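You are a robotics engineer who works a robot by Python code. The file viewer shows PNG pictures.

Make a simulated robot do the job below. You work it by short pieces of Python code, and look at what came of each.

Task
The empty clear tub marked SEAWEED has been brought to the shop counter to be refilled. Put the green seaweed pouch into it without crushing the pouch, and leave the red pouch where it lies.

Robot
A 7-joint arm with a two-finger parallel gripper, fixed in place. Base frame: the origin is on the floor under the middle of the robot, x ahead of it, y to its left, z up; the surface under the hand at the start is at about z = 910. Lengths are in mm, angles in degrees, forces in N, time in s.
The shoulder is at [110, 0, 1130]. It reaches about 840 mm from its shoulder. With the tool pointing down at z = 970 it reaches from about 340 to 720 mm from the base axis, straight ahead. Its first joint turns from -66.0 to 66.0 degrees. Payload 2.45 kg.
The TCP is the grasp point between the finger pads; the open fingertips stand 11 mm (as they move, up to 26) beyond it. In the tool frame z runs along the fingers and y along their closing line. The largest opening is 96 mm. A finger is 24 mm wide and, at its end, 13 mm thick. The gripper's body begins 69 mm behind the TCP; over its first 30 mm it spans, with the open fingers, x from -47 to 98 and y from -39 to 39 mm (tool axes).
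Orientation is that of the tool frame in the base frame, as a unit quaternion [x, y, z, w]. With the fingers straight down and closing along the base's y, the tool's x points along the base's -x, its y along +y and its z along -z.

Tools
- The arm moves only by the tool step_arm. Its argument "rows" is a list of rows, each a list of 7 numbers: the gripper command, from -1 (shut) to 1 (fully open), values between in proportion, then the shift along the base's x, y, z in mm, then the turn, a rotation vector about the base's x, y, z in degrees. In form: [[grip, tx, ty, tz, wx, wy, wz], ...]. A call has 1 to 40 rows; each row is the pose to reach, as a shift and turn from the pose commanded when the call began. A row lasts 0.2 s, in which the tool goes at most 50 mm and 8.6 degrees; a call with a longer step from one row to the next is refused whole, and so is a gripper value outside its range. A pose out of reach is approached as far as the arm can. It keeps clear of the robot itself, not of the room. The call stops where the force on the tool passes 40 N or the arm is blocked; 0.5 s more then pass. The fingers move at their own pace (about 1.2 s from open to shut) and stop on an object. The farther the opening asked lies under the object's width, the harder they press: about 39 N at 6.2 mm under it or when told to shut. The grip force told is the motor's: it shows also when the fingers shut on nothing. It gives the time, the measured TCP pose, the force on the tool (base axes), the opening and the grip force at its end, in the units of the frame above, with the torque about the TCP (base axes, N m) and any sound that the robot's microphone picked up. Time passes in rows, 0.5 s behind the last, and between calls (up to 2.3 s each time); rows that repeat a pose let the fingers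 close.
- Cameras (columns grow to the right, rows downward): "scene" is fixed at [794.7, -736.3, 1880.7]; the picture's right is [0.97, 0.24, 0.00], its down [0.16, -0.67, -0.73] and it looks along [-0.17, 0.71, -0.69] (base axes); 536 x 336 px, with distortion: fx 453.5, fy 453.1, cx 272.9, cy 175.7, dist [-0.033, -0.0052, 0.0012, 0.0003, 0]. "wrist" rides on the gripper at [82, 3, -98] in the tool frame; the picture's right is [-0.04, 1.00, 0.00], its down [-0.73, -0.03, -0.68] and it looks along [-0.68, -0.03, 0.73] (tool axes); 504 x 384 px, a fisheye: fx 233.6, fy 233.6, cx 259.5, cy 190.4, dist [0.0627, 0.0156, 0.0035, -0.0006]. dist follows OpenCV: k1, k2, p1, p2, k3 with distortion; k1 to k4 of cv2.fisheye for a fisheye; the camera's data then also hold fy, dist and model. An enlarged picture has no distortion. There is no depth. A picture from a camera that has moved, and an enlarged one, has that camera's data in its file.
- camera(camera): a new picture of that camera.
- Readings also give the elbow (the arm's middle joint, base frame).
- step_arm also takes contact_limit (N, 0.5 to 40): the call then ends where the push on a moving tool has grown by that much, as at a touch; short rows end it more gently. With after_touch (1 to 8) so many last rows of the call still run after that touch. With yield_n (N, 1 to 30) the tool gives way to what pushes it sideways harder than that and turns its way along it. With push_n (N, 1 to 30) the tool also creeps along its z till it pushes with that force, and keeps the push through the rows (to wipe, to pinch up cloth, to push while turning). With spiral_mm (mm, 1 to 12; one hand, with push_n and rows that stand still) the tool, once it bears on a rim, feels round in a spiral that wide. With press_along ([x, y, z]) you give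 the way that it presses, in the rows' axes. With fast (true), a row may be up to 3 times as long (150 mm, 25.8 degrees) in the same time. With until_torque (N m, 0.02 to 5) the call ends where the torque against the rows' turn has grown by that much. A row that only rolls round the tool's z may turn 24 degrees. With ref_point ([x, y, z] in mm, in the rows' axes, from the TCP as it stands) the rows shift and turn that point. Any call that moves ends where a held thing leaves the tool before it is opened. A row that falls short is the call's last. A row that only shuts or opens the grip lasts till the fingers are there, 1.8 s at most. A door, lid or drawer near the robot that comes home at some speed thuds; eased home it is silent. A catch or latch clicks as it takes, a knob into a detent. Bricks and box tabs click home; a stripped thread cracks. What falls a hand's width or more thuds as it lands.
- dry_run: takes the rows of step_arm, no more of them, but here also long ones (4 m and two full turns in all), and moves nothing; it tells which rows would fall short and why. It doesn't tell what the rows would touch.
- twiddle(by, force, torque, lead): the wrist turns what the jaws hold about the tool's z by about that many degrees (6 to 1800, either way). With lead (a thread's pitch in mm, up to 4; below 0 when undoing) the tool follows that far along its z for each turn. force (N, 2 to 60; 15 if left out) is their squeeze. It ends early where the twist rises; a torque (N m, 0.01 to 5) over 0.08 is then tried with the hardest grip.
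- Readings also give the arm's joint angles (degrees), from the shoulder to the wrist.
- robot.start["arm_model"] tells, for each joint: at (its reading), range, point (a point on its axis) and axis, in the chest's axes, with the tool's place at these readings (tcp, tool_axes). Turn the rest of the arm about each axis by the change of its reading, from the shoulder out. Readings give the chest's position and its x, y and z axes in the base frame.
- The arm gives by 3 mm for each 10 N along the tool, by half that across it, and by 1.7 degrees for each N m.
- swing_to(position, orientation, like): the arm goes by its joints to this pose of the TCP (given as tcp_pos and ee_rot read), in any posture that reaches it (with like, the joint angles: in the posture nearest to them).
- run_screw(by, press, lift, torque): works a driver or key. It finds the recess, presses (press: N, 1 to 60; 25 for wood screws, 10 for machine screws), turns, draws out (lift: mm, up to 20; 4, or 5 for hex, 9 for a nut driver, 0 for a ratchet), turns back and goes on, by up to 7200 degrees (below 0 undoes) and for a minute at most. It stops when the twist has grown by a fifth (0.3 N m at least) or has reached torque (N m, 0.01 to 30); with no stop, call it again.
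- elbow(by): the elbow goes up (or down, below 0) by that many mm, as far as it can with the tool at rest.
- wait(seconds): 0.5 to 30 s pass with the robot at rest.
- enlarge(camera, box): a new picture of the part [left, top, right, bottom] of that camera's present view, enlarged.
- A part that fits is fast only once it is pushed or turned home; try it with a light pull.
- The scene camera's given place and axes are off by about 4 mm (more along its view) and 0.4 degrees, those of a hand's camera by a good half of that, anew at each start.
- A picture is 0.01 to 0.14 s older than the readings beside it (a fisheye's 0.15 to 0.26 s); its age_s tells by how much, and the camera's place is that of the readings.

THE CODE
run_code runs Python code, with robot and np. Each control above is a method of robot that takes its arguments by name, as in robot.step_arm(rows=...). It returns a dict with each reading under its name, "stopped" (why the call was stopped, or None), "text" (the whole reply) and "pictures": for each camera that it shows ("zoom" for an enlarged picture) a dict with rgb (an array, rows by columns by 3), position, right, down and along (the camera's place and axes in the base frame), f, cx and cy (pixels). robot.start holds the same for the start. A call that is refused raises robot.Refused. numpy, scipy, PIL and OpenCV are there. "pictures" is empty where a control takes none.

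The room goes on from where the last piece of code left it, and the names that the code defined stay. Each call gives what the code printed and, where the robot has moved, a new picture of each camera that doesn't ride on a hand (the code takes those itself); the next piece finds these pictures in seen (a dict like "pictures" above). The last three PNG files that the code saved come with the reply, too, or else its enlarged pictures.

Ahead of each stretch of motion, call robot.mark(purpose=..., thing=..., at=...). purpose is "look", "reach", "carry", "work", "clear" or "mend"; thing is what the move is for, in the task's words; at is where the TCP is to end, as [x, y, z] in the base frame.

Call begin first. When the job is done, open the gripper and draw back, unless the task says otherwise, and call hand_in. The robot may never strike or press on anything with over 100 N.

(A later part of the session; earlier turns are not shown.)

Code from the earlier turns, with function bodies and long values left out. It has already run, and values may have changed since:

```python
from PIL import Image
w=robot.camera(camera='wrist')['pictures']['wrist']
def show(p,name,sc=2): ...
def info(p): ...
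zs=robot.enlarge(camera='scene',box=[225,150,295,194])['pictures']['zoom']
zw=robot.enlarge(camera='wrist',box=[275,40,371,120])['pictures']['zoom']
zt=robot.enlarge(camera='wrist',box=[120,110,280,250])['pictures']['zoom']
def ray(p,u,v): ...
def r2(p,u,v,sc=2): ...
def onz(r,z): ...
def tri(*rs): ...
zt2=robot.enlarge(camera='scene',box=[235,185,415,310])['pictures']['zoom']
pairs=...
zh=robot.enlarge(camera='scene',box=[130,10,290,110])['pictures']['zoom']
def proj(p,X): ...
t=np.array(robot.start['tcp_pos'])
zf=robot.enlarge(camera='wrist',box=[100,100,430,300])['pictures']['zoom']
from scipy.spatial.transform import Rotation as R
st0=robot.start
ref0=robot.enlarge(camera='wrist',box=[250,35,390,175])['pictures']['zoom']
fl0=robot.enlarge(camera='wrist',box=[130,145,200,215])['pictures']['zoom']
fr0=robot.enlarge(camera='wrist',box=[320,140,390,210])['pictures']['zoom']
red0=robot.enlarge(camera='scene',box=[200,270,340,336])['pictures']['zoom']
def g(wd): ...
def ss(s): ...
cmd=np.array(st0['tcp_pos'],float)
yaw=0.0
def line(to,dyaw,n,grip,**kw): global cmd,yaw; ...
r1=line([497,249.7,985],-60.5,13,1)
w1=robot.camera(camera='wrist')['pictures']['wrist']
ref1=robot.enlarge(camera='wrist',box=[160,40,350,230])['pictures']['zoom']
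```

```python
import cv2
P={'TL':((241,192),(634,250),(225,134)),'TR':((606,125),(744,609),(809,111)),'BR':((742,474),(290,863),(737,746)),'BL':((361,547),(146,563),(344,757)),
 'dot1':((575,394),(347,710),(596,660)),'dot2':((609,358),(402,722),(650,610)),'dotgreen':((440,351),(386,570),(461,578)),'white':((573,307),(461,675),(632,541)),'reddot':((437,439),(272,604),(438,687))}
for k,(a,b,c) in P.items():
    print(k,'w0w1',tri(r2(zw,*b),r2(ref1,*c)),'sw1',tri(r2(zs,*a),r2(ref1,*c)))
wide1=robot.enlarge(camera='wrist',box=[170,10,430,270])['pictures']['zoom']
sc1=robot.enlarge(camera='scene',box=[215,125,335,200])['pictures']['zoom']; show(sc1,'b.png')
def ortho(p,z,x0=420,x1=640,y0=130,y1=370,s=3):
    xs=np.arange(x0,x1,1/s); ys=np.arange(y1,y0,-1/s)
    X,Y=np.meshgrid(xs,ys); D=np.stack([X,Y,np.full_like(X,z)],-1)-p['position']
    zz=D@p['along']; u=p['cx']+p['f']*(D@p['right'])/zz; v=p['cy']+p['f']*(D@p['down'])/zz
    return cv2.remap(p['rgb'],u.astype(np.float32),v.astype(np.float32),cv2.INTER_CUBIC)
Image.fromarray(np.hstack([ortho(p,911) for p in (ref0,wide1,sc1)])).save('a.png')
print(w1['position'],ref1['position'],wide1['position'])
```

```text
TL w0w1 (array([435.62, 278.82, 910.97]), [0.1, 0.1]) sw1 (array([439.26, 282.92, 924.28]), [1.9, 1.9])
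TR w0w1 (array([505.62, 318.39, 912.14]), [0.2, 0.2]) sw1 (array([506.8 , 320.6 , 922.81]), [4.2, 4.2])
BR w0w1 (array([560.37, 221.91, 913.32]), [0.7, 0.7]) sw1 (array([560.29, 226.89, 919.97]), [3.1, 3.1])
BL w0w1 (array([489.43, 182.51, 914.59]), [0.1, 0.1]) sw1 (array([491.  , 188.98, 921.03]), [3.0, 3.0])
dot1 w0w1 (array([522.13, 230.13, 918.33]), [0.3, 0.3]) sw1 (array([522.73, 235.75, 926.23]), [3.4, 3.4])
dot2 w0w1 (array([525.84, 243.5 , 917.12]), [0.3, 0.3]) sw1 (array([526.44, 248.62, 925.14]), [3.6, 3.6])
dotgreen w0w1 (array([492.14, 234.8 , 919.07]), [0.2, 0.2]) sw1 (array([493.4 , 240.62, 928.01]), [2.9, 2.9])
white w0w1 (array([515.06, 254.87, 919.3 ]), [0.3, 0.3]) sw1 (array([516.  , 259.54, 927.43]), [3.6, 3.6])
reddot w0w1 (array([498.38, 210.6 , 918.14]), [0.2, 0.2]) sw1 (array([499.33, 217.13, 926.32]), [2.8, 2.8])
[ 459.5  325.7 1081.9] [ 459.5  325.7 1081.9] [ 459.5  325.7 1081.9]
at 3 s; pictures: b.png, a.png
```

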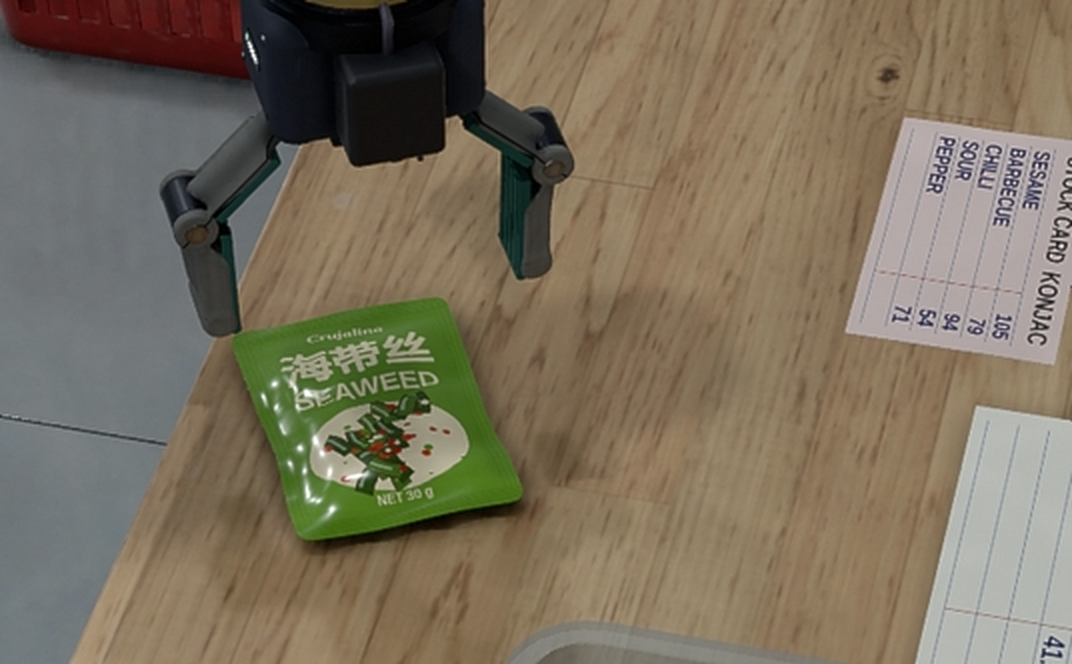

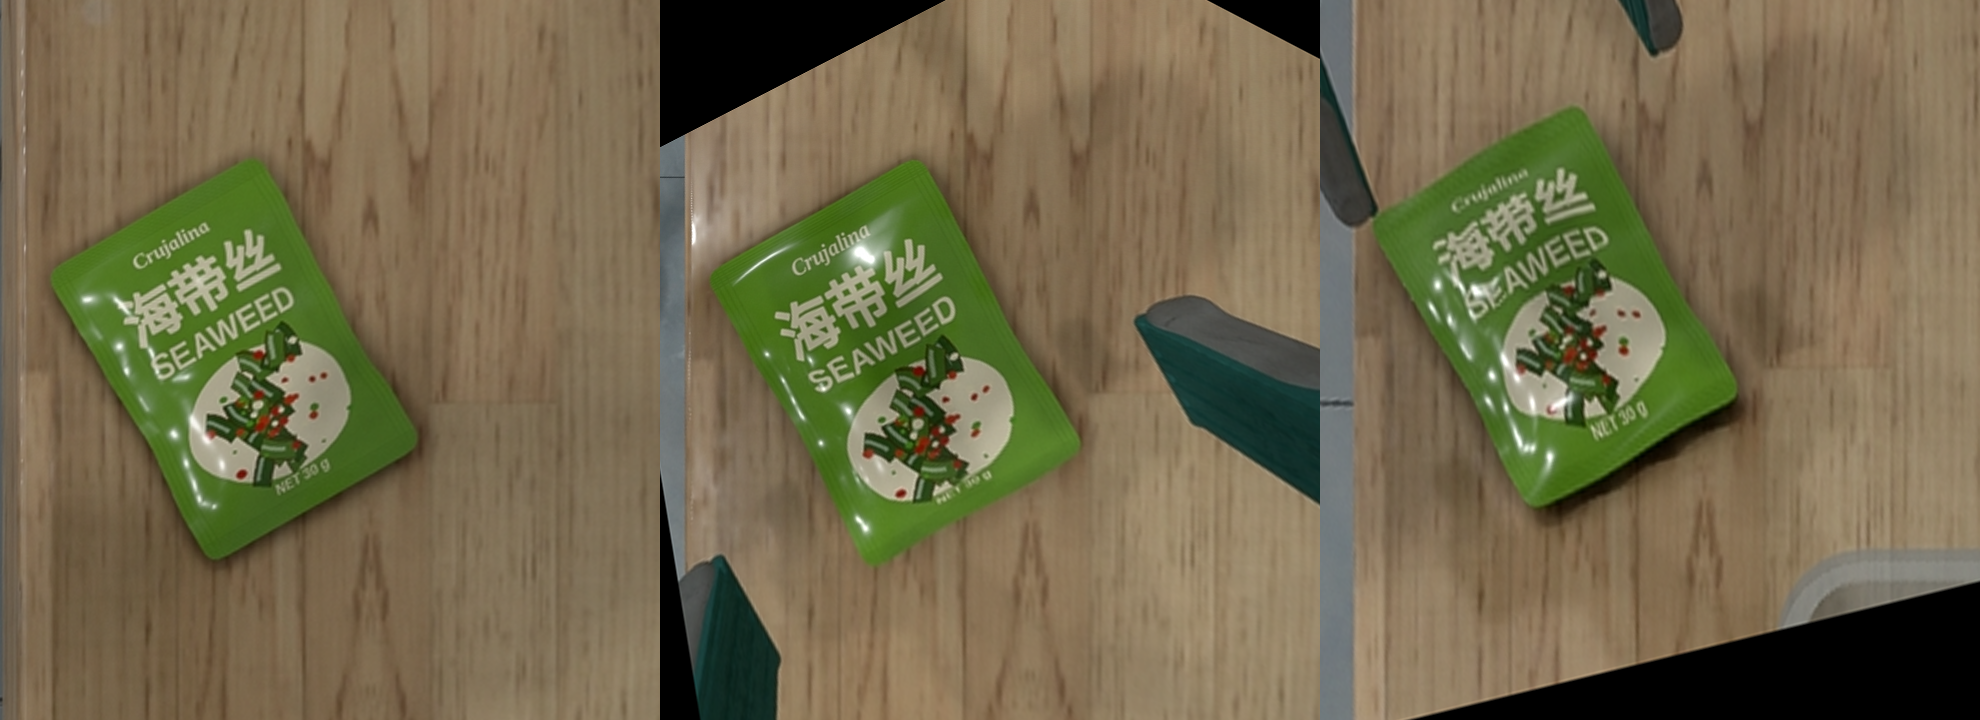

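```python
def hp(im):
    a=cv2.cvtColor(im,cv2.COLOR_RGB2GRAY).astype(np.float32)+1
    return cv2.GaussianBlur(a,(0,0),1.3)/cv2.GaussianBlur(a,(0,0),7)-1
def woodmask(im):
    im=im.astype(int); return ((im[...,0]>im[...,1]+5)&(im[...,1]>im[...,2]+5)&(im[...,0]>70)).astype(np.uint8)
def match(pa,pb,z,x0=420,x1=640,y0=130,y1=370,s=3,h=30,sr=45,step=40,thr=0.6,zb=None):
    zb=z if zb is None else zb
    A=ortho(pa,z,x0,x1,y0,y1,s);B=ortho(pb,zb,x0,x1,y0,y1,s)
    ma=cv2.erode(woodmask(A),np.ones((11,11)));mb=cv2.erode(woodmask(B),np.ones((11,11)))
    a=hp(A);b=hp(B);out={}
    for r in range(h,a.shape[0]-h,step):
        for c in range(h,a.shape[1]-h,step):
            if ma[r-h:r+h+1,c-h:c+h+1].mean()<0.98: continue
            r0=max(r-h-sr,0);c0=max(c-h-sr,0)
            m=cv2.matchTemplate(b[r0:r+h+sr+1,c0:c+h+sr+1],a[r-h:r+h+1,c-h:c+h+1],cv2.TM_CCOEFF_NORMED)
            _,mx,_,(j,i)=cv2.minMaxLoc(m)
            if mx<thr or i in(0,m.shape[0]-1) or j in (0,m.shape[1]-1): continue
            if mb[r0+i:r0+i+2*h+1,c0+j:c0+j+2*h+1].mean()<0.98: continue
            di=0.5*(m[i-1,j]-m[i+1,j])/(m[i-1,j]-2*m[i,j]+m[i+1,j]);dj=0.5*(m[i,j-1]-m[i,j+1])/(m[i,j-1]-2*m[i,j]+m[i,j+1])
            rb=r0+i+di+h;cb=c0+j+dj+h
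            out[(r,c)]=(proj(pa,[x0+c/s,y1-r/s,z]),proj(pb,[x0+cb/s,y1-rb/s,zb]),mx)
    return out
m01=match(ref0,wide1,908); m0s=match(ref0,sc1,908,zb=919)
print(len(m01),len(m0s))
for k,(a,b,mx) in list(m01.items())[::3]:
    print(round(mx,2),tri(ray(ref0,*a),ray(wide1,*b)))
fs1=robot.enlarge(camera='scene',box=[225,130,285,168])['pictures']['zoom']; show(fs1,'a.png')
```

```text
107 115
0.73 (array([499.05, 343.64, 941.88]), [0.0, 0.0])
0.97 (array([525.04, 348.41, 904.51]), [0.4, 0.4])
0.98 (array([564.37, 347.57, 906.89]), [0.5, 0.5])
0.96 (array([604.16, 347.47, 907.59]), [0.7, 0.7])
0.74 (array([468.85, 328.46, 918.26]), [1.4, 1.4])
0.95 (array([511.17, 334.47, 905.51]), [0.3, 0.3])
0.97 (array([550.99, 334.12, 906.79]), [0.5, 0.5])
0.98 (array([590.8 , 334.  , 907.48]), [0.5, 0.5])
0.7 (array([443.49, 317.07, 913.55]), [1.4, 1.4])
0.98 (array([537.88, 320.99, 905.99]), [0.4, 0.4])
0.97 (array([577.76, 320.84, 906.85]), [0.5, 0.5])
0.95 (array([617.45, 320.66, 907.63]), [0.6, 0.6])
0.99 (array([551.24, 307.59, 906.11]), [0.4, 0.4])
0.98 (array([591.14, 307.49, 906.86]), [0.6, 0.6])
0.99 (array([551.22, 294.18, 906.11]), [0.4, 0.4])
0.97 (array([591.35, 294.23, 906.48]), [0.6, 0.6])
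0.98 (array([551.22, 280.78, 906.11]), [0.4, 0.4])
0.87 (array([592.21, 281.37, 905.05]), [0.7, 0.7])
0.95 (array([564.54, 267.36, 906.28]), [0.4, 0.4])
0.94 (array([577.73, 227.12, 906.59]), [0.4, 0.4])
0.93 (array([590.82, 213.65, 907.06]), [0.3, 0.3])
0.89 (array([564.19, 200.29, 906.69]), [0.3, 0.3])
0.96 (array([604.26, 200.32, 906.97]), [0.3, 0.3])
0.99 (array([550.93, 186.94, 906.28]), [0.2, 0.2])
0.98 (array([590.97, 186.95, 906.74]), [0.3, 0.3])
0.96 (array([470.54, 173.56, 905.75]), [0.0, 0.0])
0.99 (array([550.95, 173.55, 906.24]), [0.2, 0.2])
0.97 (array([590.93, 173.56, 906.8 ]), [0.3, 0.3])
0.96 (array([470.58, 160.18, 905.53]), [0.0, 0.0])
0.97 (array([510.75, 160.15, 905.98]), [0.1, 0.1])
0.98 (array([550.92, 160.16, 906.28]), [0.2, 0.2])
0.96 (array([590.93, 160.18, 906.7 ]), [0.3, 0.3])
0.97 (array([483.94, 146.77, 905.67]), [0.0, 0.0])
0.97 (array([524.16, 146.77, 905.93]), [0.1, 0.1])
0.97 (array([564.28, 146.78, 906.33]), [0.2, 0.2])
0.97 (array([604.28, 146.81, 906.78]), [0.3, 0.3])
at 3 s; pictures: a.png
```

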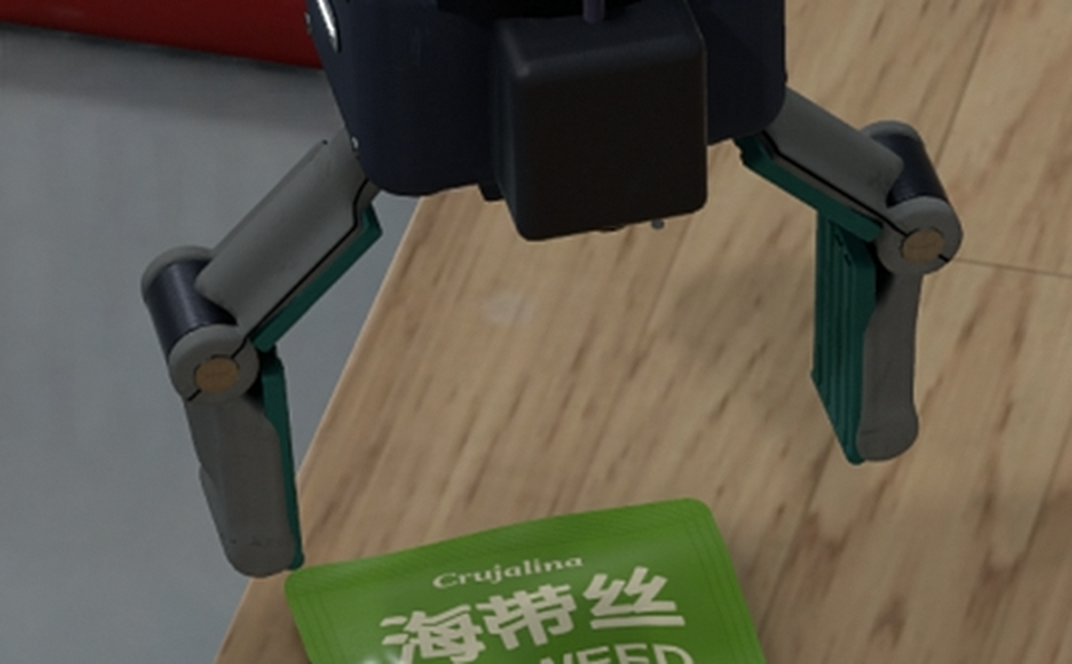

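```python
from scipy.optimize import least_squares
poses=[(np.array(st0['tcp_pos'],float),R.from_quat(st0['ee_rot'])),(np.array(r1['tcp_pos'],float),R.from_quat(r1['ee_rot']))]
def adj(p,x,view):
    q=dict(p)
    if view=='s':
        dR=R.from_rotvec(np.radians(x[9:12])); q['position']=p['position']+x[6:9]
    else:
        t,Rt=poses[view]; e=x[16+6*view:22+6*view]; E=R.from_rotvec(np.radians(e[3:]))
        dR=E*R.from_rotvec(Rt.apply(np.radians(x[3:6])))
        q['position']=t+e[:3]+E.apply(p['position']+Rt.apply(x[:3])-t)
    for k in('right','down','along'): q[k]=dR.apply(p[k])
    return q
def toolpt(x,view,v):
    t,Rt=poses[view]; e=x[16+6*view:22+6*view]
    return t+e[:3]+R.from_rotvec(np.radians(e[3:])).apply(Rt.apply(v))
tips=[(fl0,0,0,1,-1,(624,203)),(fl0,0,0,-1,-1,(774,612)),(fr0,0,0,1,1,(342,197)),(fr0,0,0,-1,1,(233,620)),
(fs1,'s',1,1,1,(810,378)),(fs1,'s',1,-1,1,(848,464)),(fs1,'s',1,-1,-1,(303,570)),(zh,'s',0,1,1,(575,461)),(zh,'s',0,-1,1,(637,467))]
M=[(ref0,0,wide1,1,[v for v in m01.values() if v[2]>0.92],0.3),(ref0,0,sc1,'s',[v for v in m0s.values() if v[2]>0.88],0.5)]
print([len(m[4]) for m in M])
def res(x,verb=False):
    r=[x[:3]/2.5,x[3:6]/0.25,x[6:9]/5,x[9:12]/0.4,[(x[12]-910)/5,(x[13]-48)/0.5,(x[14]-10.5)/0.8,(x[15]-11.5)/0.7]]
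    for i in range(len(poses)): r+= [x[16+6*i:19+6*i]/0.7,x[19+6*i:22+6*i]/0.15]
    for pa,va,pb,vb,ms,sg in M:
        A=adj(pa,x,va);B=adj(pb,x,vb)
        e=np.array([(onz(ray(A,*a),x[12])-onz(ray(B,*b),x[12]))[:2] for a,b,_ in ms]); r.append(e.ravel()/sg)
        if verb: print('wood',np.median(np.abs(e),0))
    for p,v,pv,sx,sy,uv in tips:
        o,d=r2(adj(p,x,v),*uv); X=toolpt(x,pv,[sx*x[15],sy*x[13],x[14]])
        e=np.cross(X-o,d); r.append(e/0.5)
        if verb: print('tip',np.linalg.norm(e).round(2))
    return np.concatenate([np.ravel(a) for a in r])
x0=np.zeros(16+6*len(poses)); x0[12:16]=[908,48,11,11.5]
sol=least_squares(res,x0,loss='soft_l1',f_scale=2); X=sol.x; res(X,True)
print(X); print(np.sqrt(np.diag(np.linalg.inv(sol.jac.T@sol.jac))))
PP={}
for k,(a,b,c) in P.items():
    PP[k],e=tri(r2(adj(zs,X,'s'),*a),r2(adj(zw,X,0),*b),r2(adj(ref1,X,1),*c)); print(k,PP[k],e)
C=np.mean([PP[k] for k in('TL','TR','BL','BR')],0); print(C)
for a,b in(('TL','TR'),('BL','BR'),('BL','TL'),('BR','TR')):
    d=PP[b]-PP[a]; print(a,b,np.linalg.norm(d),np.degrees(np.arctan2(d[1],d[0])))
```

```text
[91, 110]
wood [0.02 0.07]
wood [0.03 0.06]
tip 0.18
tip 0.26
tip 0.61
tip 0.61
tip 0.7
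tip 0.53
tip 0.76
tip 0.17
tip 0.83
[ -0.29   0.59   1.01   0.25   0.01   0.11   1.82  -5.9   -0.74  -0.28
   0.26   0.05 907.01  48.76  10.31  12.26  -0.04   1.44  -0.2    0.06
   0.01  -0.07   0.    -1.18   0.28  -0.07   0.09   0.12]
[0.4  0.42 0.85 0.11 0.11 0.16 2.93 2.76 2.34 0.06 0.06 0.16 1.13 0.24
 0.76 0.21 0.55 0.88 0.63 0.11 0.11 0.11 0.56 0.85 0.65 0.11 0.11 0.11]
TL [435.63 277.93 913.99] [0.3, 0.5, 0.3]
TR [505.13 316.98 913.77] [0.4, 0.1, 0.3]
BR [559.41 220.92 913.48] [0.7, 0.3, 0.7]
BL [489.36 181.75 914.47] [0.5, 0.6, 0.6]
dot1 [521.55 229.46 919.13] [0.1, 0.1, 0.1]
dot2 [525.26 242.73 917.87] [0.1, 0.2, 0.1]
dotgreen [491.69 234.21 920.31] [0.1, 0.2, 0.1]
white [514.67 254.   919.84] [0.2, 0.2, 0.2]
reddot [497.83 210.12 919.23] [0.1, 0.1, 0.1]
[497.38 249.4  913.93]
TL TR 79.71627746710887 29.33155531610101
BL BR 80.26193516591647 29.20896894969441
BL TL 110.17207348485064 119.18715699696875
BR TR 110.34310666151855 119.46758058515525
at 3 s; pictures: none, as the robot has not moved
```

```python
th=np.radians(29.3); U=np.array([np.cos(th),np.sin(th),0]); V=np.array([-np.sin(th),np.cos(th),0])
def portho(p,z=914,s=6,W=70,H=65):
    a,b=np.meshgrid(np.arange(-W,W,1/s),np.arange(H,-H,-1/s))
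    D=np.array([C[0],C[1],z])+a[...,None]*U+b[...,None]*V-p['position']
    zz=D@p['along']; u=p['cx']+p['f']*(D@p['right'])/zz; v=p['cy']+p['f']*(D@p['down'])/zz
    return cv2.remap(p['rgb'],u.astype(np.float32),v.astype(np.float32),cv2.INTER_CUBIC)
def outline(im,s=6,W=70,H=65,bs=range(45,-50,-6)):
    f=cv2.GaussianBlur(im.astype(np.float32),(0,0),1); m=(f[...,1]>f[...,0]+8)&(f[...,1]>f[...,2]+25)
    for b in bs:
        i=np.where(m[int((H-b)*s)])[0]
        print(b, round(i.min()/s-W,1), round(i.max()/s-W,1), 'w',round((i.max()-i.min())/s,1))
oa=portho(adj(ref1,X,1)); ob=portho(adj(zw,X,0)); outline(oa); print(); outline(ob)
Image.fromarray(np.hstack([oa,ob])).save('a.png')
# knuckle / pivot geometry in tool frame
q=adj(zf,X,0); t0,R0=poses[0]
for nm,uv,xx in(('knL',(87,546),14),('knR',(876,526),14),('pvL',(255,795),12),('pvR',(690,785),12)):
    o,d=r2(q,*uv); o=R0.inv().apply(o-t0-X[16:19]); d=R0.inv().apply(d); print(nm,o+d*(xx-o[0])/d[0])
```

```text
45 -40.3 39.8 w 80.2
39 -40.3 39.8 w 80.2
33 -40.3 39.7 w 80.0
27 -40.5 39.3 w 79.8
21 -40.3 39.3 w 79.7
15 -39.8 39.0 w 78.8
9 -39.5 38.8 w 78.3
3 -39.0 38.7 w 77.7
-3 -38.7 38.2 w 76.8
-9 -38.8 38.0 w 76.8
-15 -39.0 38.2 w 77.2
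-21 -39.3 38.5 w 77.8
-27 -39.7 39.0 w 78.7
-33 -40.0 39.7 w 79.7
-39 -40.2 39.8 w 80.0
-45 -40.5 40.0 w 80.5

45 -40.7 39.8 w 80.5
39 -40.5 40.2 w 80.7
33 -40.3 39.7 w 80.0
27 -40.0 39.3 w 79.3
21 -39.8 39.2 w 79.0
15 -40.0 38.8 w 78.8
9 -39.7 38.8 w 78.5
3 -39.3 38.8 w 78.2
-3 -39.0 38.3 w 77.3
-9 -38.5 38.0 w 76.5
-15 -38.7 38.0 w 76.7
-21 -39.2 38.2 w 77.3
-27 -39.7 39.0 w 78.7
-33 -40.3 39.8 w 80.2
-39 -40.7 39.8 w 80.5
-45 -40.3 40.2 w 80.5
knL [ 14.   -61.12 -37.63]
knR [ 14.    61.96 -37.53]
pvL [ 12.   -23.98 -73.65]
pvR [ 12.    25.13 -73.09]
at 3 s; pictures: a.png
```

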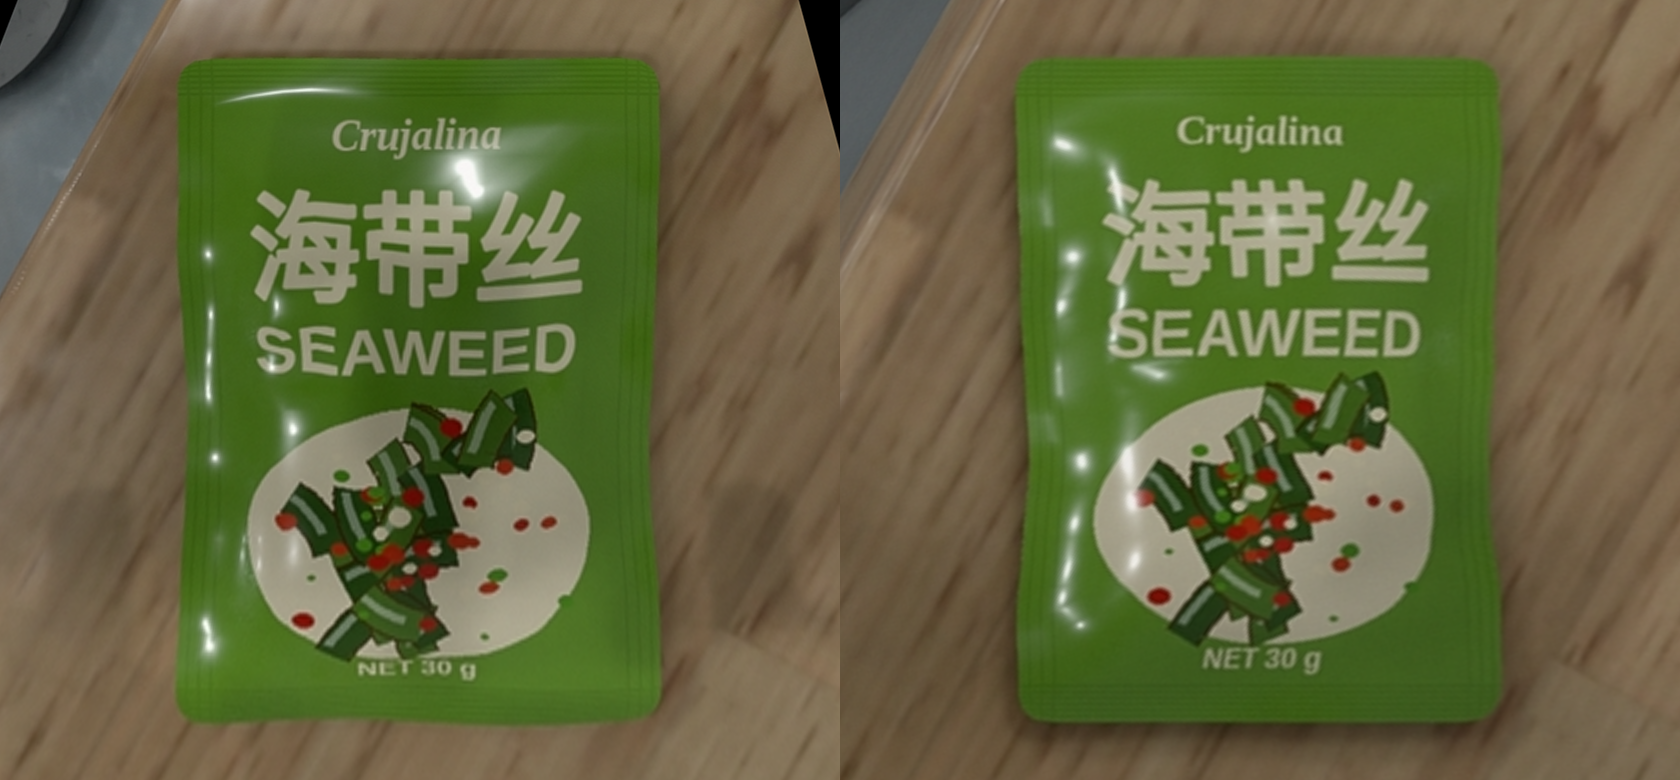

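```python
true1=poses[1][0]+X[22:25]
G=C-0.3*U-3*V; G[2]=928.3
print(G,G-true1)
robot.mark(purpose='reach',thing='green seaweed pouch',at=G.round(1).tolist())
r_2=line(cmd+(G-true1),-0.2,6,g(87))
ref2=robot.enlarge(camera='wrist',box=[140,60,380,300])['pictures']['zoom']; show(ref2,'a.png')
sc2=robot.enlarge(camera='scene',box=[222,143,298,191])['pictures']['zoom']; show(sc2,'b.png')
```

```text
[498.59 246.63 928.3 ] [  0.29  -3.18 -57.78]
time_s: 4.5
tcp_pos: [497.5, 247.7, 927.8]
ee_rot: [0.504, 0.864, -0.001, -0.002]
ft_force: [-0.5, 1.0, 0.3]
moment: [0.01, -0.01, 0.01]
grip_width: 86.7
finger_force: 0.1
joint angles: [-35.5, 43.2, -4.2, 94.8, 4.4, 42.3, 89.7]
elbow: [305.7, 136.8, 1343.7]
joints allow a turn about the tool's z of: [110.0, -310.0]
chest position: [110.4, 0.0, 1130.3]
chest axes: [[1.0, 0.0, 0.0], [0.0, 1.0, 0.0], [0.0, 0.0, 1.0]]
at 5 s; pictures: scene, a.png, b.png
```

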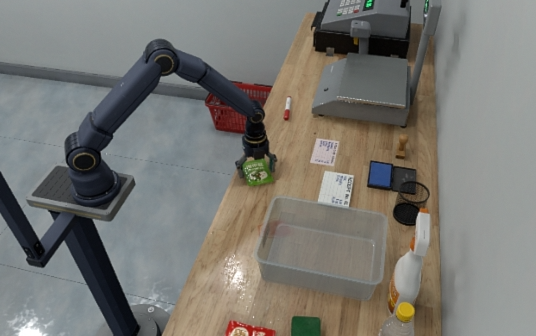

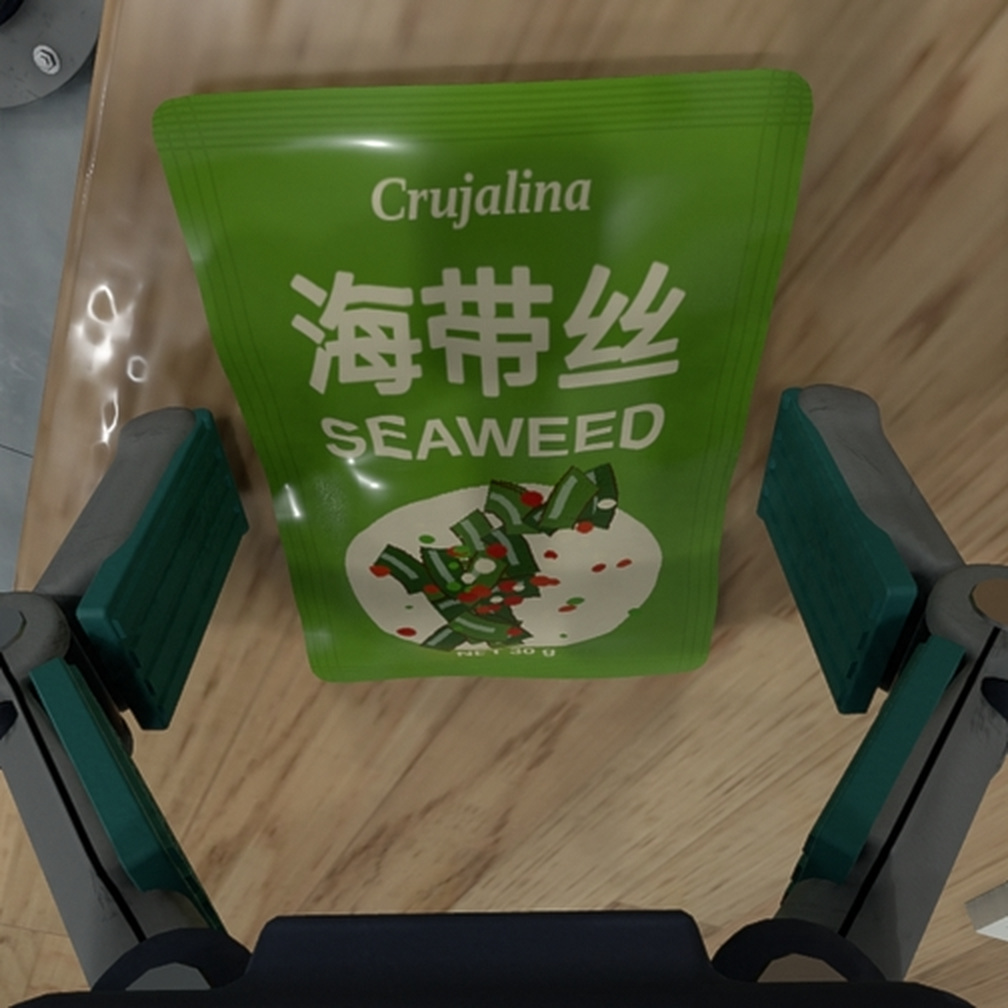

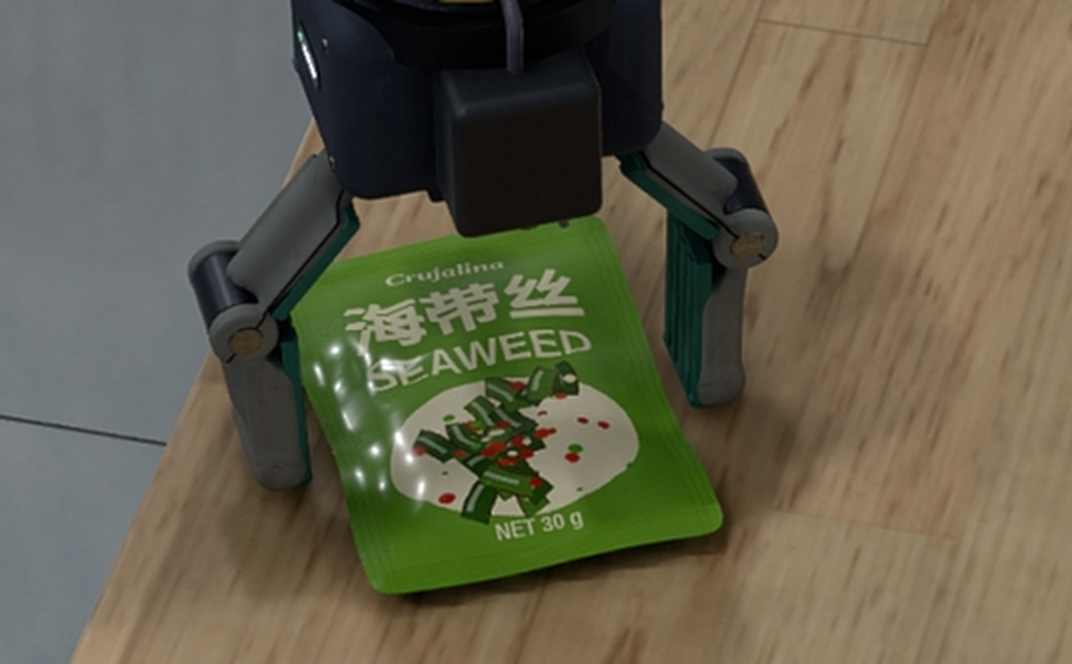

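```python
poses.append((np.array(r_2['tcp_pos'],float),R.from_quat(r_2['ee_rot'])))
m02=match(ref0,ref2,907); M.append((ref0,0,ref2,2,[v for v in m02.values() if v[2]>0.9],0.3)); print(len(M[-1][4]))
sol=least_squares(res,np.r_[X,np.zeros(6)],loss='soft_l1',f_scale=2); X=sol.x; res(X,True); print(X)
S=adj(sc2,X,'s');W2=adj(ref2,X,2)
for nm,a,b in(('R+',(664,338),(783,391)),('R-',(694,408),(757,514)),('L-',(313,481),(250,531))):
    p,e=tri(r2(S,*a),r2(W2,*b)); print(nm,p,e,(p-C)@U,(p-C)@V)
for nm,a,b in(('BR',(727,527),(706,671)),('BL',(376,597),(315,684)),('dot',(447,498),(406,632))):
    p,e=tri(r2(S,*a),r2(W2,*b)); print(nm,p,e,(p-C)@U,(p-C)@V)
```

```text
38
wood [0.02 0.07]
wood [0.03 0.07]
wood [0.03 0.07]
tip 0.12
tip 0.21
tip 0.63
tip 0.62
tip 0.64
tip 0.49
tip 0.7
tip 0.19
tip 0.78
[ -0.3    0.54   1.08   0.22  -0.     0.13   1.65  -5.87  -1.4   -0.29
   0.28   0.06 907.16  48.72  10.29  12.25  -0.22   0.66  -0.34  -0.
   0.03  -0.06  -0.31  -2.31   0.29  -0.09   0.12   0.13   0.53   0.81
   0.13   0.03  -0.11  -0.02]
R+ [529.81 279.14 912.29] [0.4, 0.4] 42.83396801454596 10.069055765738007
R- [542.05 257.81 912.4 ] [0.3, 0.3] 43.07116597476395 -14.526085160474924
L- [464.94 214.11 913.08] [0.0, 0.0] -45.55910440593461 -14.89167626400675
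BR [558.69 220.44 913.94] [0.2, 0.2] 39.28840813800216 -55.25610813826927
BL [488.86 180.38 914.77] [0.4, 0.4] -41.20666333228687 -56.01840948959859
dot [497.49 209.22 919.63] [0.1, 0.1] -19.56890973838835 -35.08413616780816
at 5 s; pictures: none, as the robot has not moved
```

```python
robot.mark(purpose='reach',thing='green seaweed pouch',at=G.round(1).tolist())
op=78.2
r3=robot.step_arm(rows=[[g(op),0,0,0,0,0,0]]); print(r3['text'])
ref3=robot.enlarge(camera='wrist',box=[140,60,380,300])['pictures']['zoom']; show(ref3,'a.png')
sc3=robot.enlarge(camera='scene',box=[222,143,298,191])['pictures']['zoom']; show(sc3,'b.png')
```

```text
time_s: 5.3
tcp_pos: [497.8, 247.7, 928.3]
ee_rot: [0.504, 0.864, 0.0, -0.001]
ft_force: [-0.2, -0.4, 1.3]
mean force: [0.19, 0.07, 0.18]
moment: [0.0, -0.02, 0.01]
grip_width: 78.0
finger_force: 0.5
joint angles: [-35.4, 43.1, -4.2, 94.8, 4.4, 42.2, 89.7]
elbow: [305.7, 136.8, 1343.7]
joints allow a turn about the tool's z of: [110.0, -310.0]
chest position: [110.4, 0.0, 1130.3]
chest axes: [[1.0, 0.0, 0.0], [0.0, 1.0, 0.0], [0.0, 0.0, 1.0]]
at 5 s; pictures: scene, a.png, b.png
```

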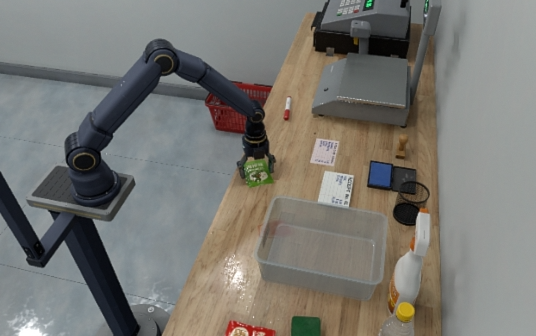

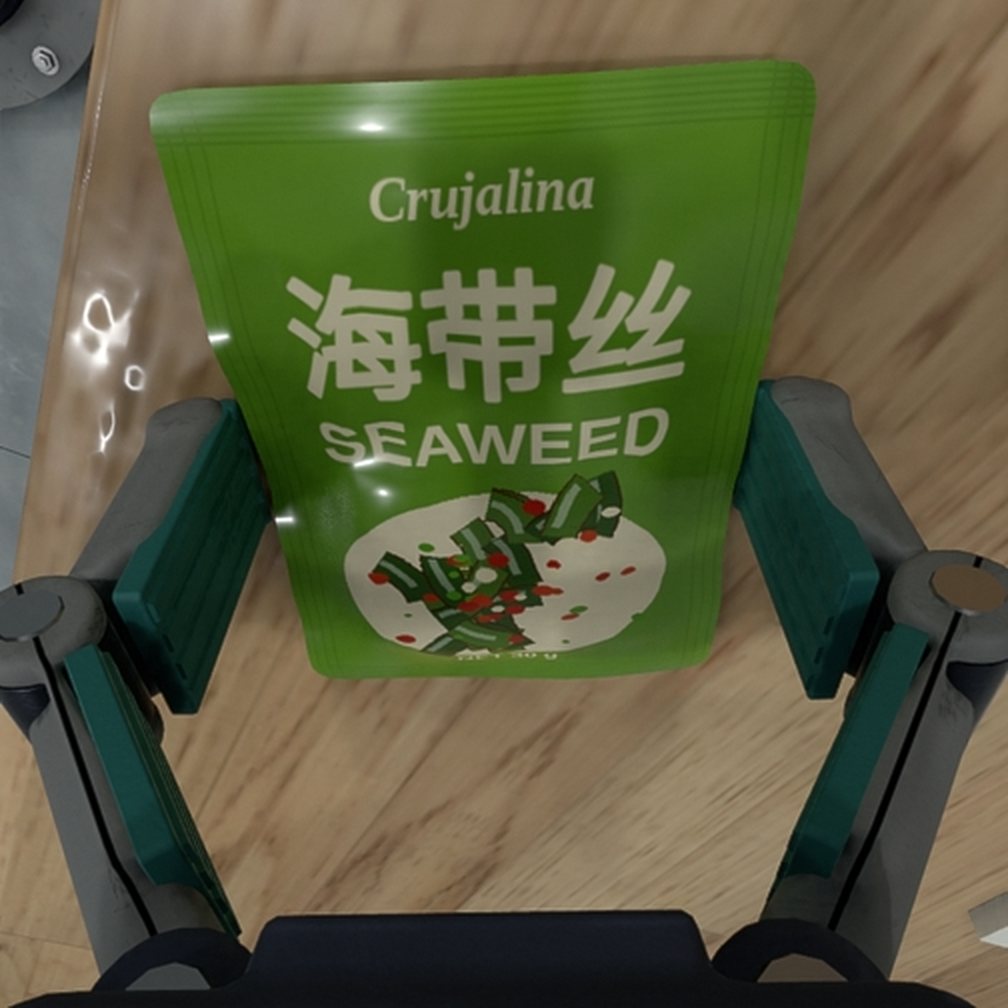

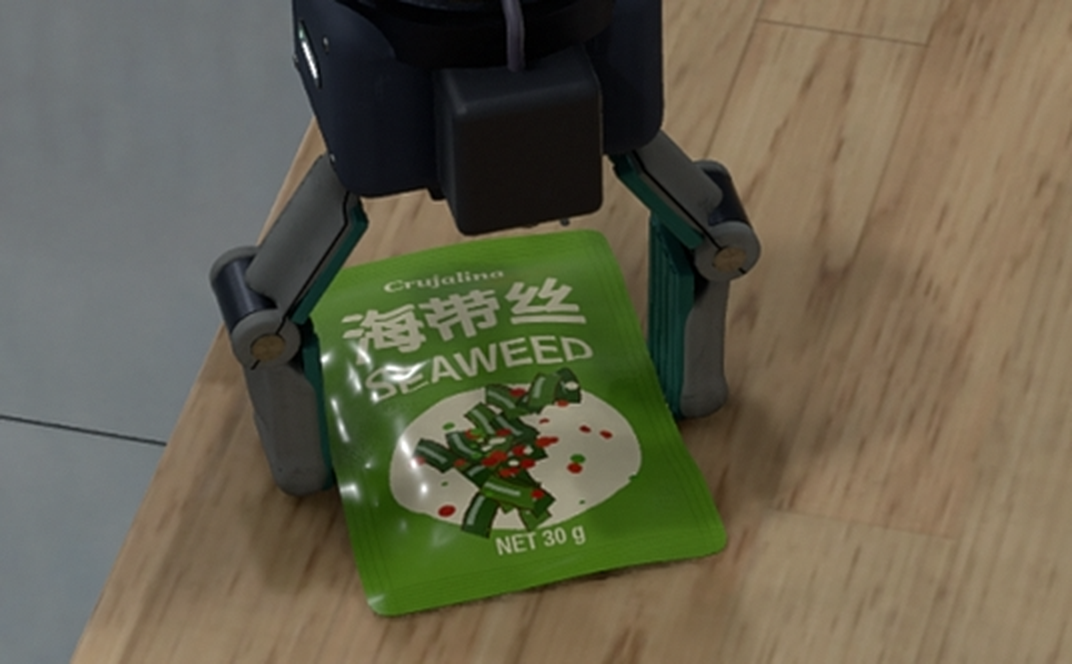

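```python
poses_bak=list(poses)
def same(p,base):
    q=dict(p)
    for k in('position','right','down','along'): q[k]=base[k]
    return q
S3=adj(sc3,X,'s');W3=same(ref3,W2)
for nm,a,b in(('BR',(729,549),(709,668)),('BL',(373,619),(313,679)),('TR',(602,228),(818,58)),('dot',(446,511),(406,639)),('gdot',(448,426),(426,548)),('white',(572,386),(611,512)),('dot2',(606,435),(628,571))):
    p,e=tri(r2(S3,*a),r2(W3,*b)); print(nm,p,e,(p-C)@U,(p-C)@V)
a=robot.enlarge(camera='wrist',box=[160,130,230,200])['pictures']['zoom']
b=robot.enlarge(camera='wrist',box=[290,125,360,195])['pictures']['zoom']
Image.fromarray(np.hstack([a['rgb'],b['rgb']])).resize((1512,756),Image.LANCZOS).save('a.png')
```

```text
BR [560.67 218.08 910.42] [1.2, 1.2] 39.86517598534633 -58.284751158433295
BL [488.9  177.14 911.13] [0.5, 0.5] -42.76263947836934 -58.857742714792465
TR [505.36 316.27 908.8 ] [0.2, 0.2] 39.68049177679236 54.41257205616339
dot [498.33 206.25 918.65] [0.2, 0.2] -20.287814495428563 -38.091338934440714
gdot [491.92 230.97 920.35] [0.1, 0.1] -13.777332120510076 -13.39485266087998
white [515.52 251.21 919.43] [0.4, 0.4] 16.708909571021504 -7.293401950669248
dot2 [526.46 239.64 917.33] [0.5, 0.5] 20.579818192736894 -22.740267812896825
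at 5 s; pictures: a.png
```

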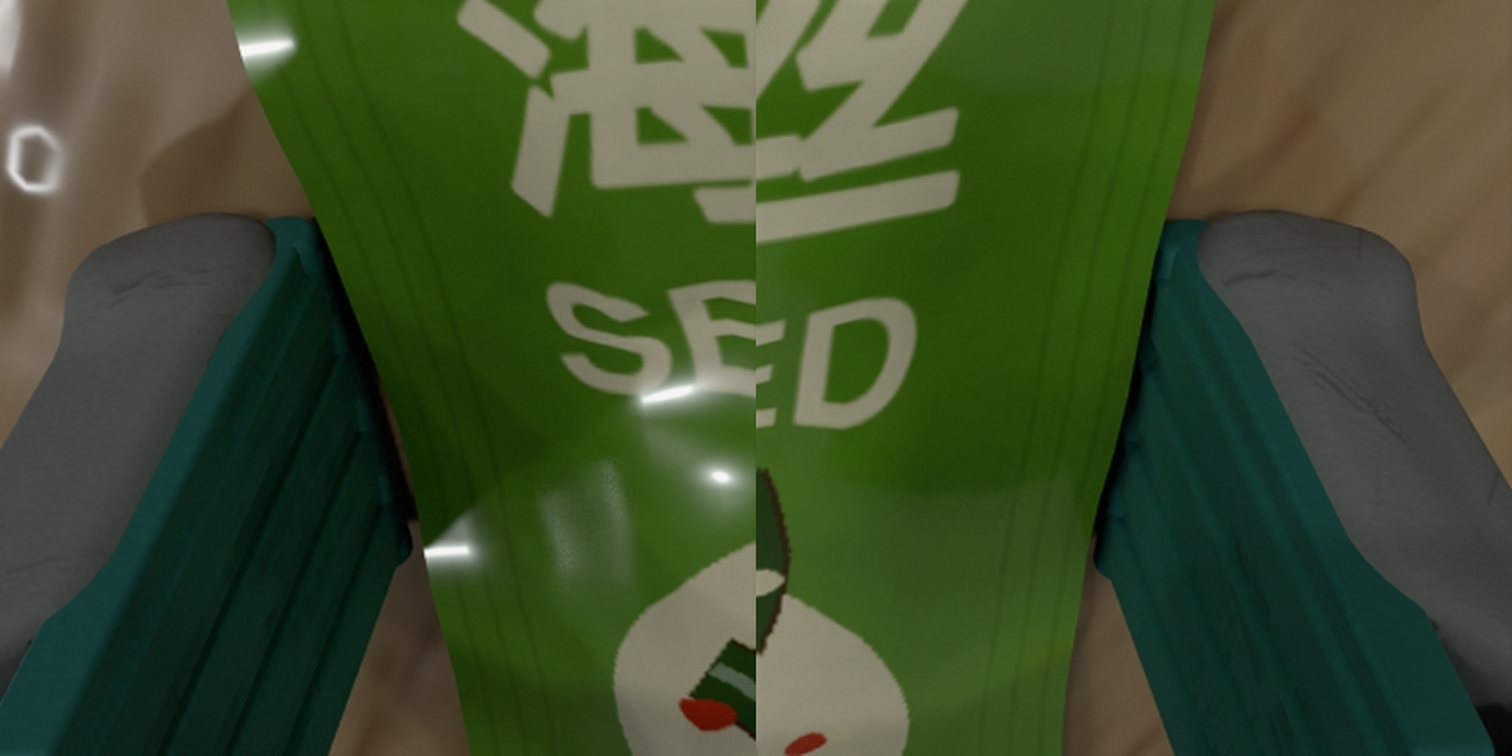

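```python
op=74.2
r4=robot.step_arm(rows=[[g(op),0,0,0,0,0,0]]); print(r4['text'])
ref4=robot.enlarge(camera='wrist',box=[140,60,380,300])['pictures']['zoom']; show(ref4,'a.png')
sc4=robot.enlarge(camera='scene',box=[222,143,298,191])['pictures']['zoom']; show(sc4,'b.png')
```

```text
time_s: 6.1
tcp_pos: [497.6, 246.6, 930.6]
ee_rot: [0.504, 0.864, 0.0, 0.0]
ft_force: [-0.7, -0.7, 5.1]
mean force: [-0.06, -0.07, 2.55]
moment: [-0.04, -0.02, 0.01]
grip_width: 72.9
finger_force: 2.8
joint angles: [-35.5, 42.9, -4.2, 94.8, 4.3, 42.4, 89.7]
elbow: [306.1, 139.8, 1346.6]
joints allow a turn about the tool's z of: [110.0, -310.0]
chest position: [110.3, 0.0, 1130.3]
chest axes: [[1.0, 0.0, 0.0001], [0.0, 1.0, 0.0], [-0.0001, 0.0, 1.0]]
at 6 s; pictures: scene, a.png, b.png
```

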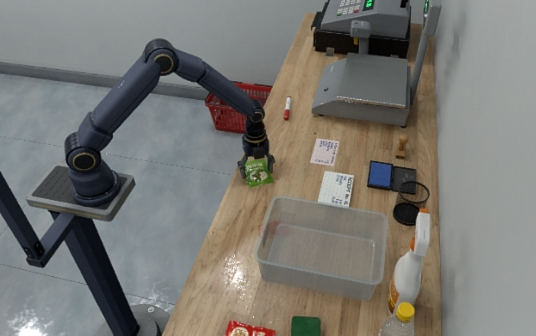

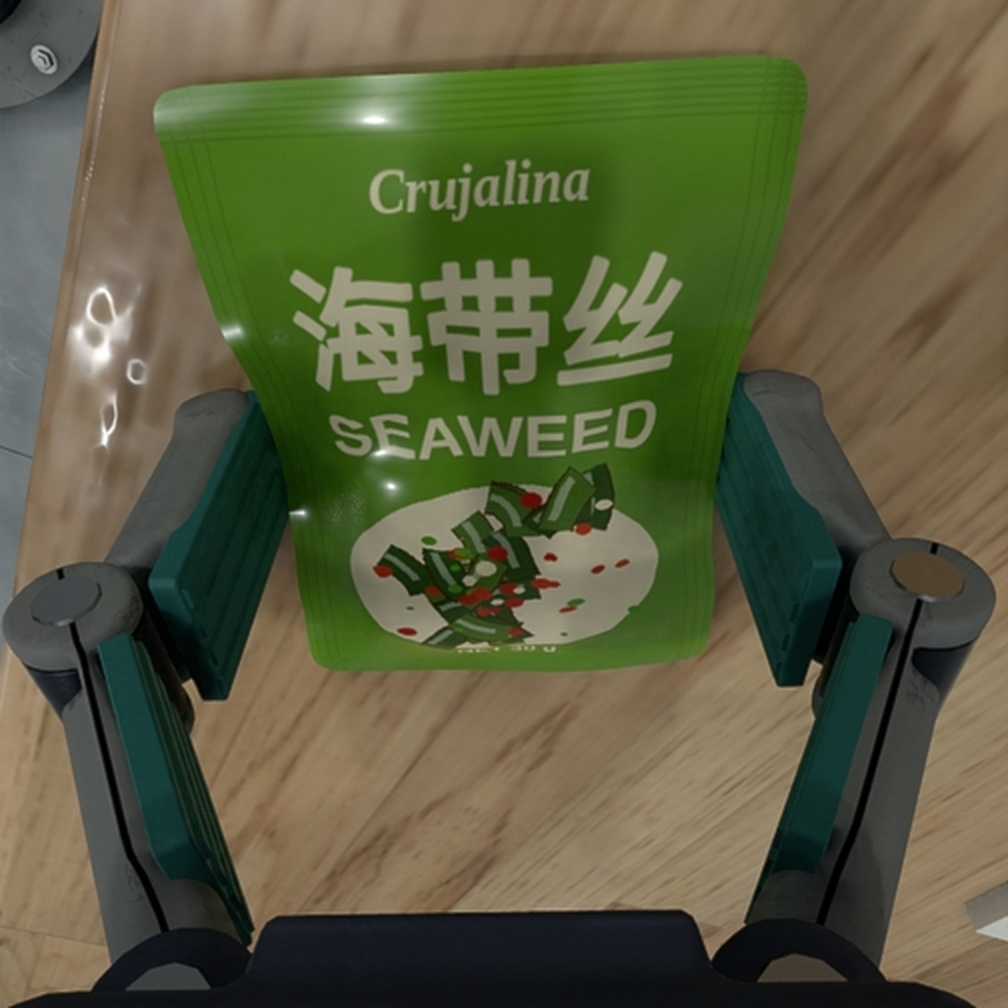

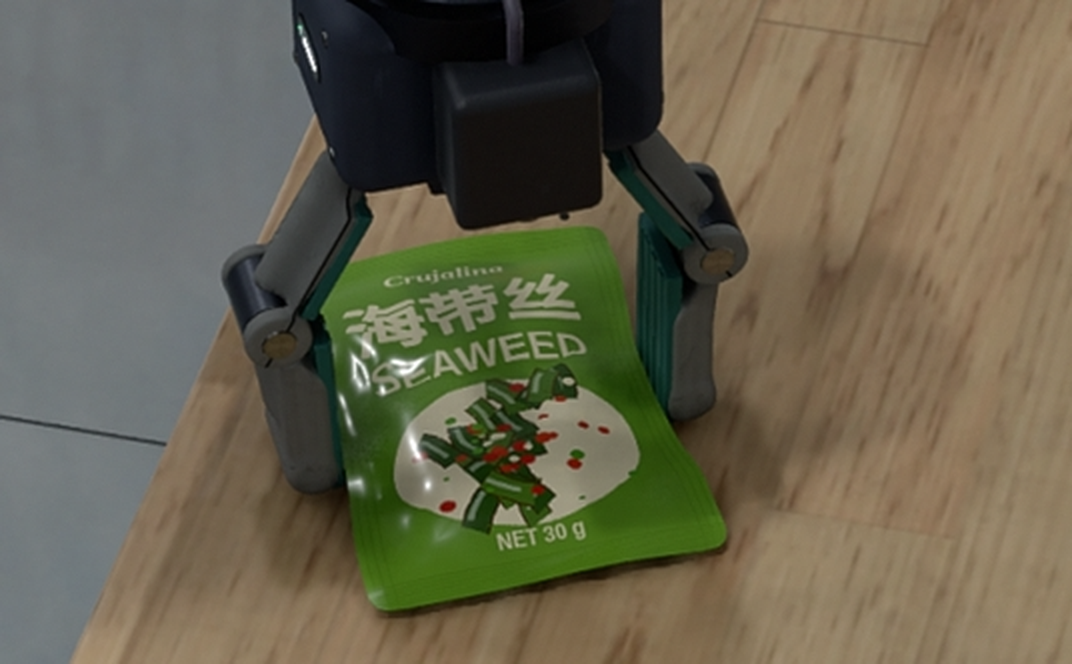

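```python
robot.mark(purpose='carry',thing='green seaweed pouch',at=[712,-27,934])
r5=line(cmd+[0,0,25],0,5,g(op))
ref5=robot.enlarge(camera='wrist',box=[140,60,380,300])['pictures']['zoom']; show(ref5,'a.png')
sc5=robot.enlarge(camera='scene',box=[222,143,298,191])['pictures']['zoom']; show(sc5,'b.png')
```

```text
time_s: 7.7
tcp_pos: [497.7, 246.0, 951.1]
ee_rot: [0.504, 0.864, 0.0, -0.001]
ft_force: [0.9, 0.3, -0.1]
moment: [-0.01, 0.01, -0.01]
grip_width: 75.3
finger_force: 0.0
joint angles: [-35.7, 40.2, -4.5, 94.6, 4.2, 45.3, 89.8]
elbow: [298.6, 131.5, 1358.8]
joints allow a turn about the tool's z of: [110.0, -310.0]
chest position: [110.4, 0.0, 1130.3]
chest axes: [[1.0, 0.0, 0.0], [0.0, 1.0, 0.0], [0.0, 0.0, 1.0]]
at 8 s; pictures: scene, a.png, b.png
```

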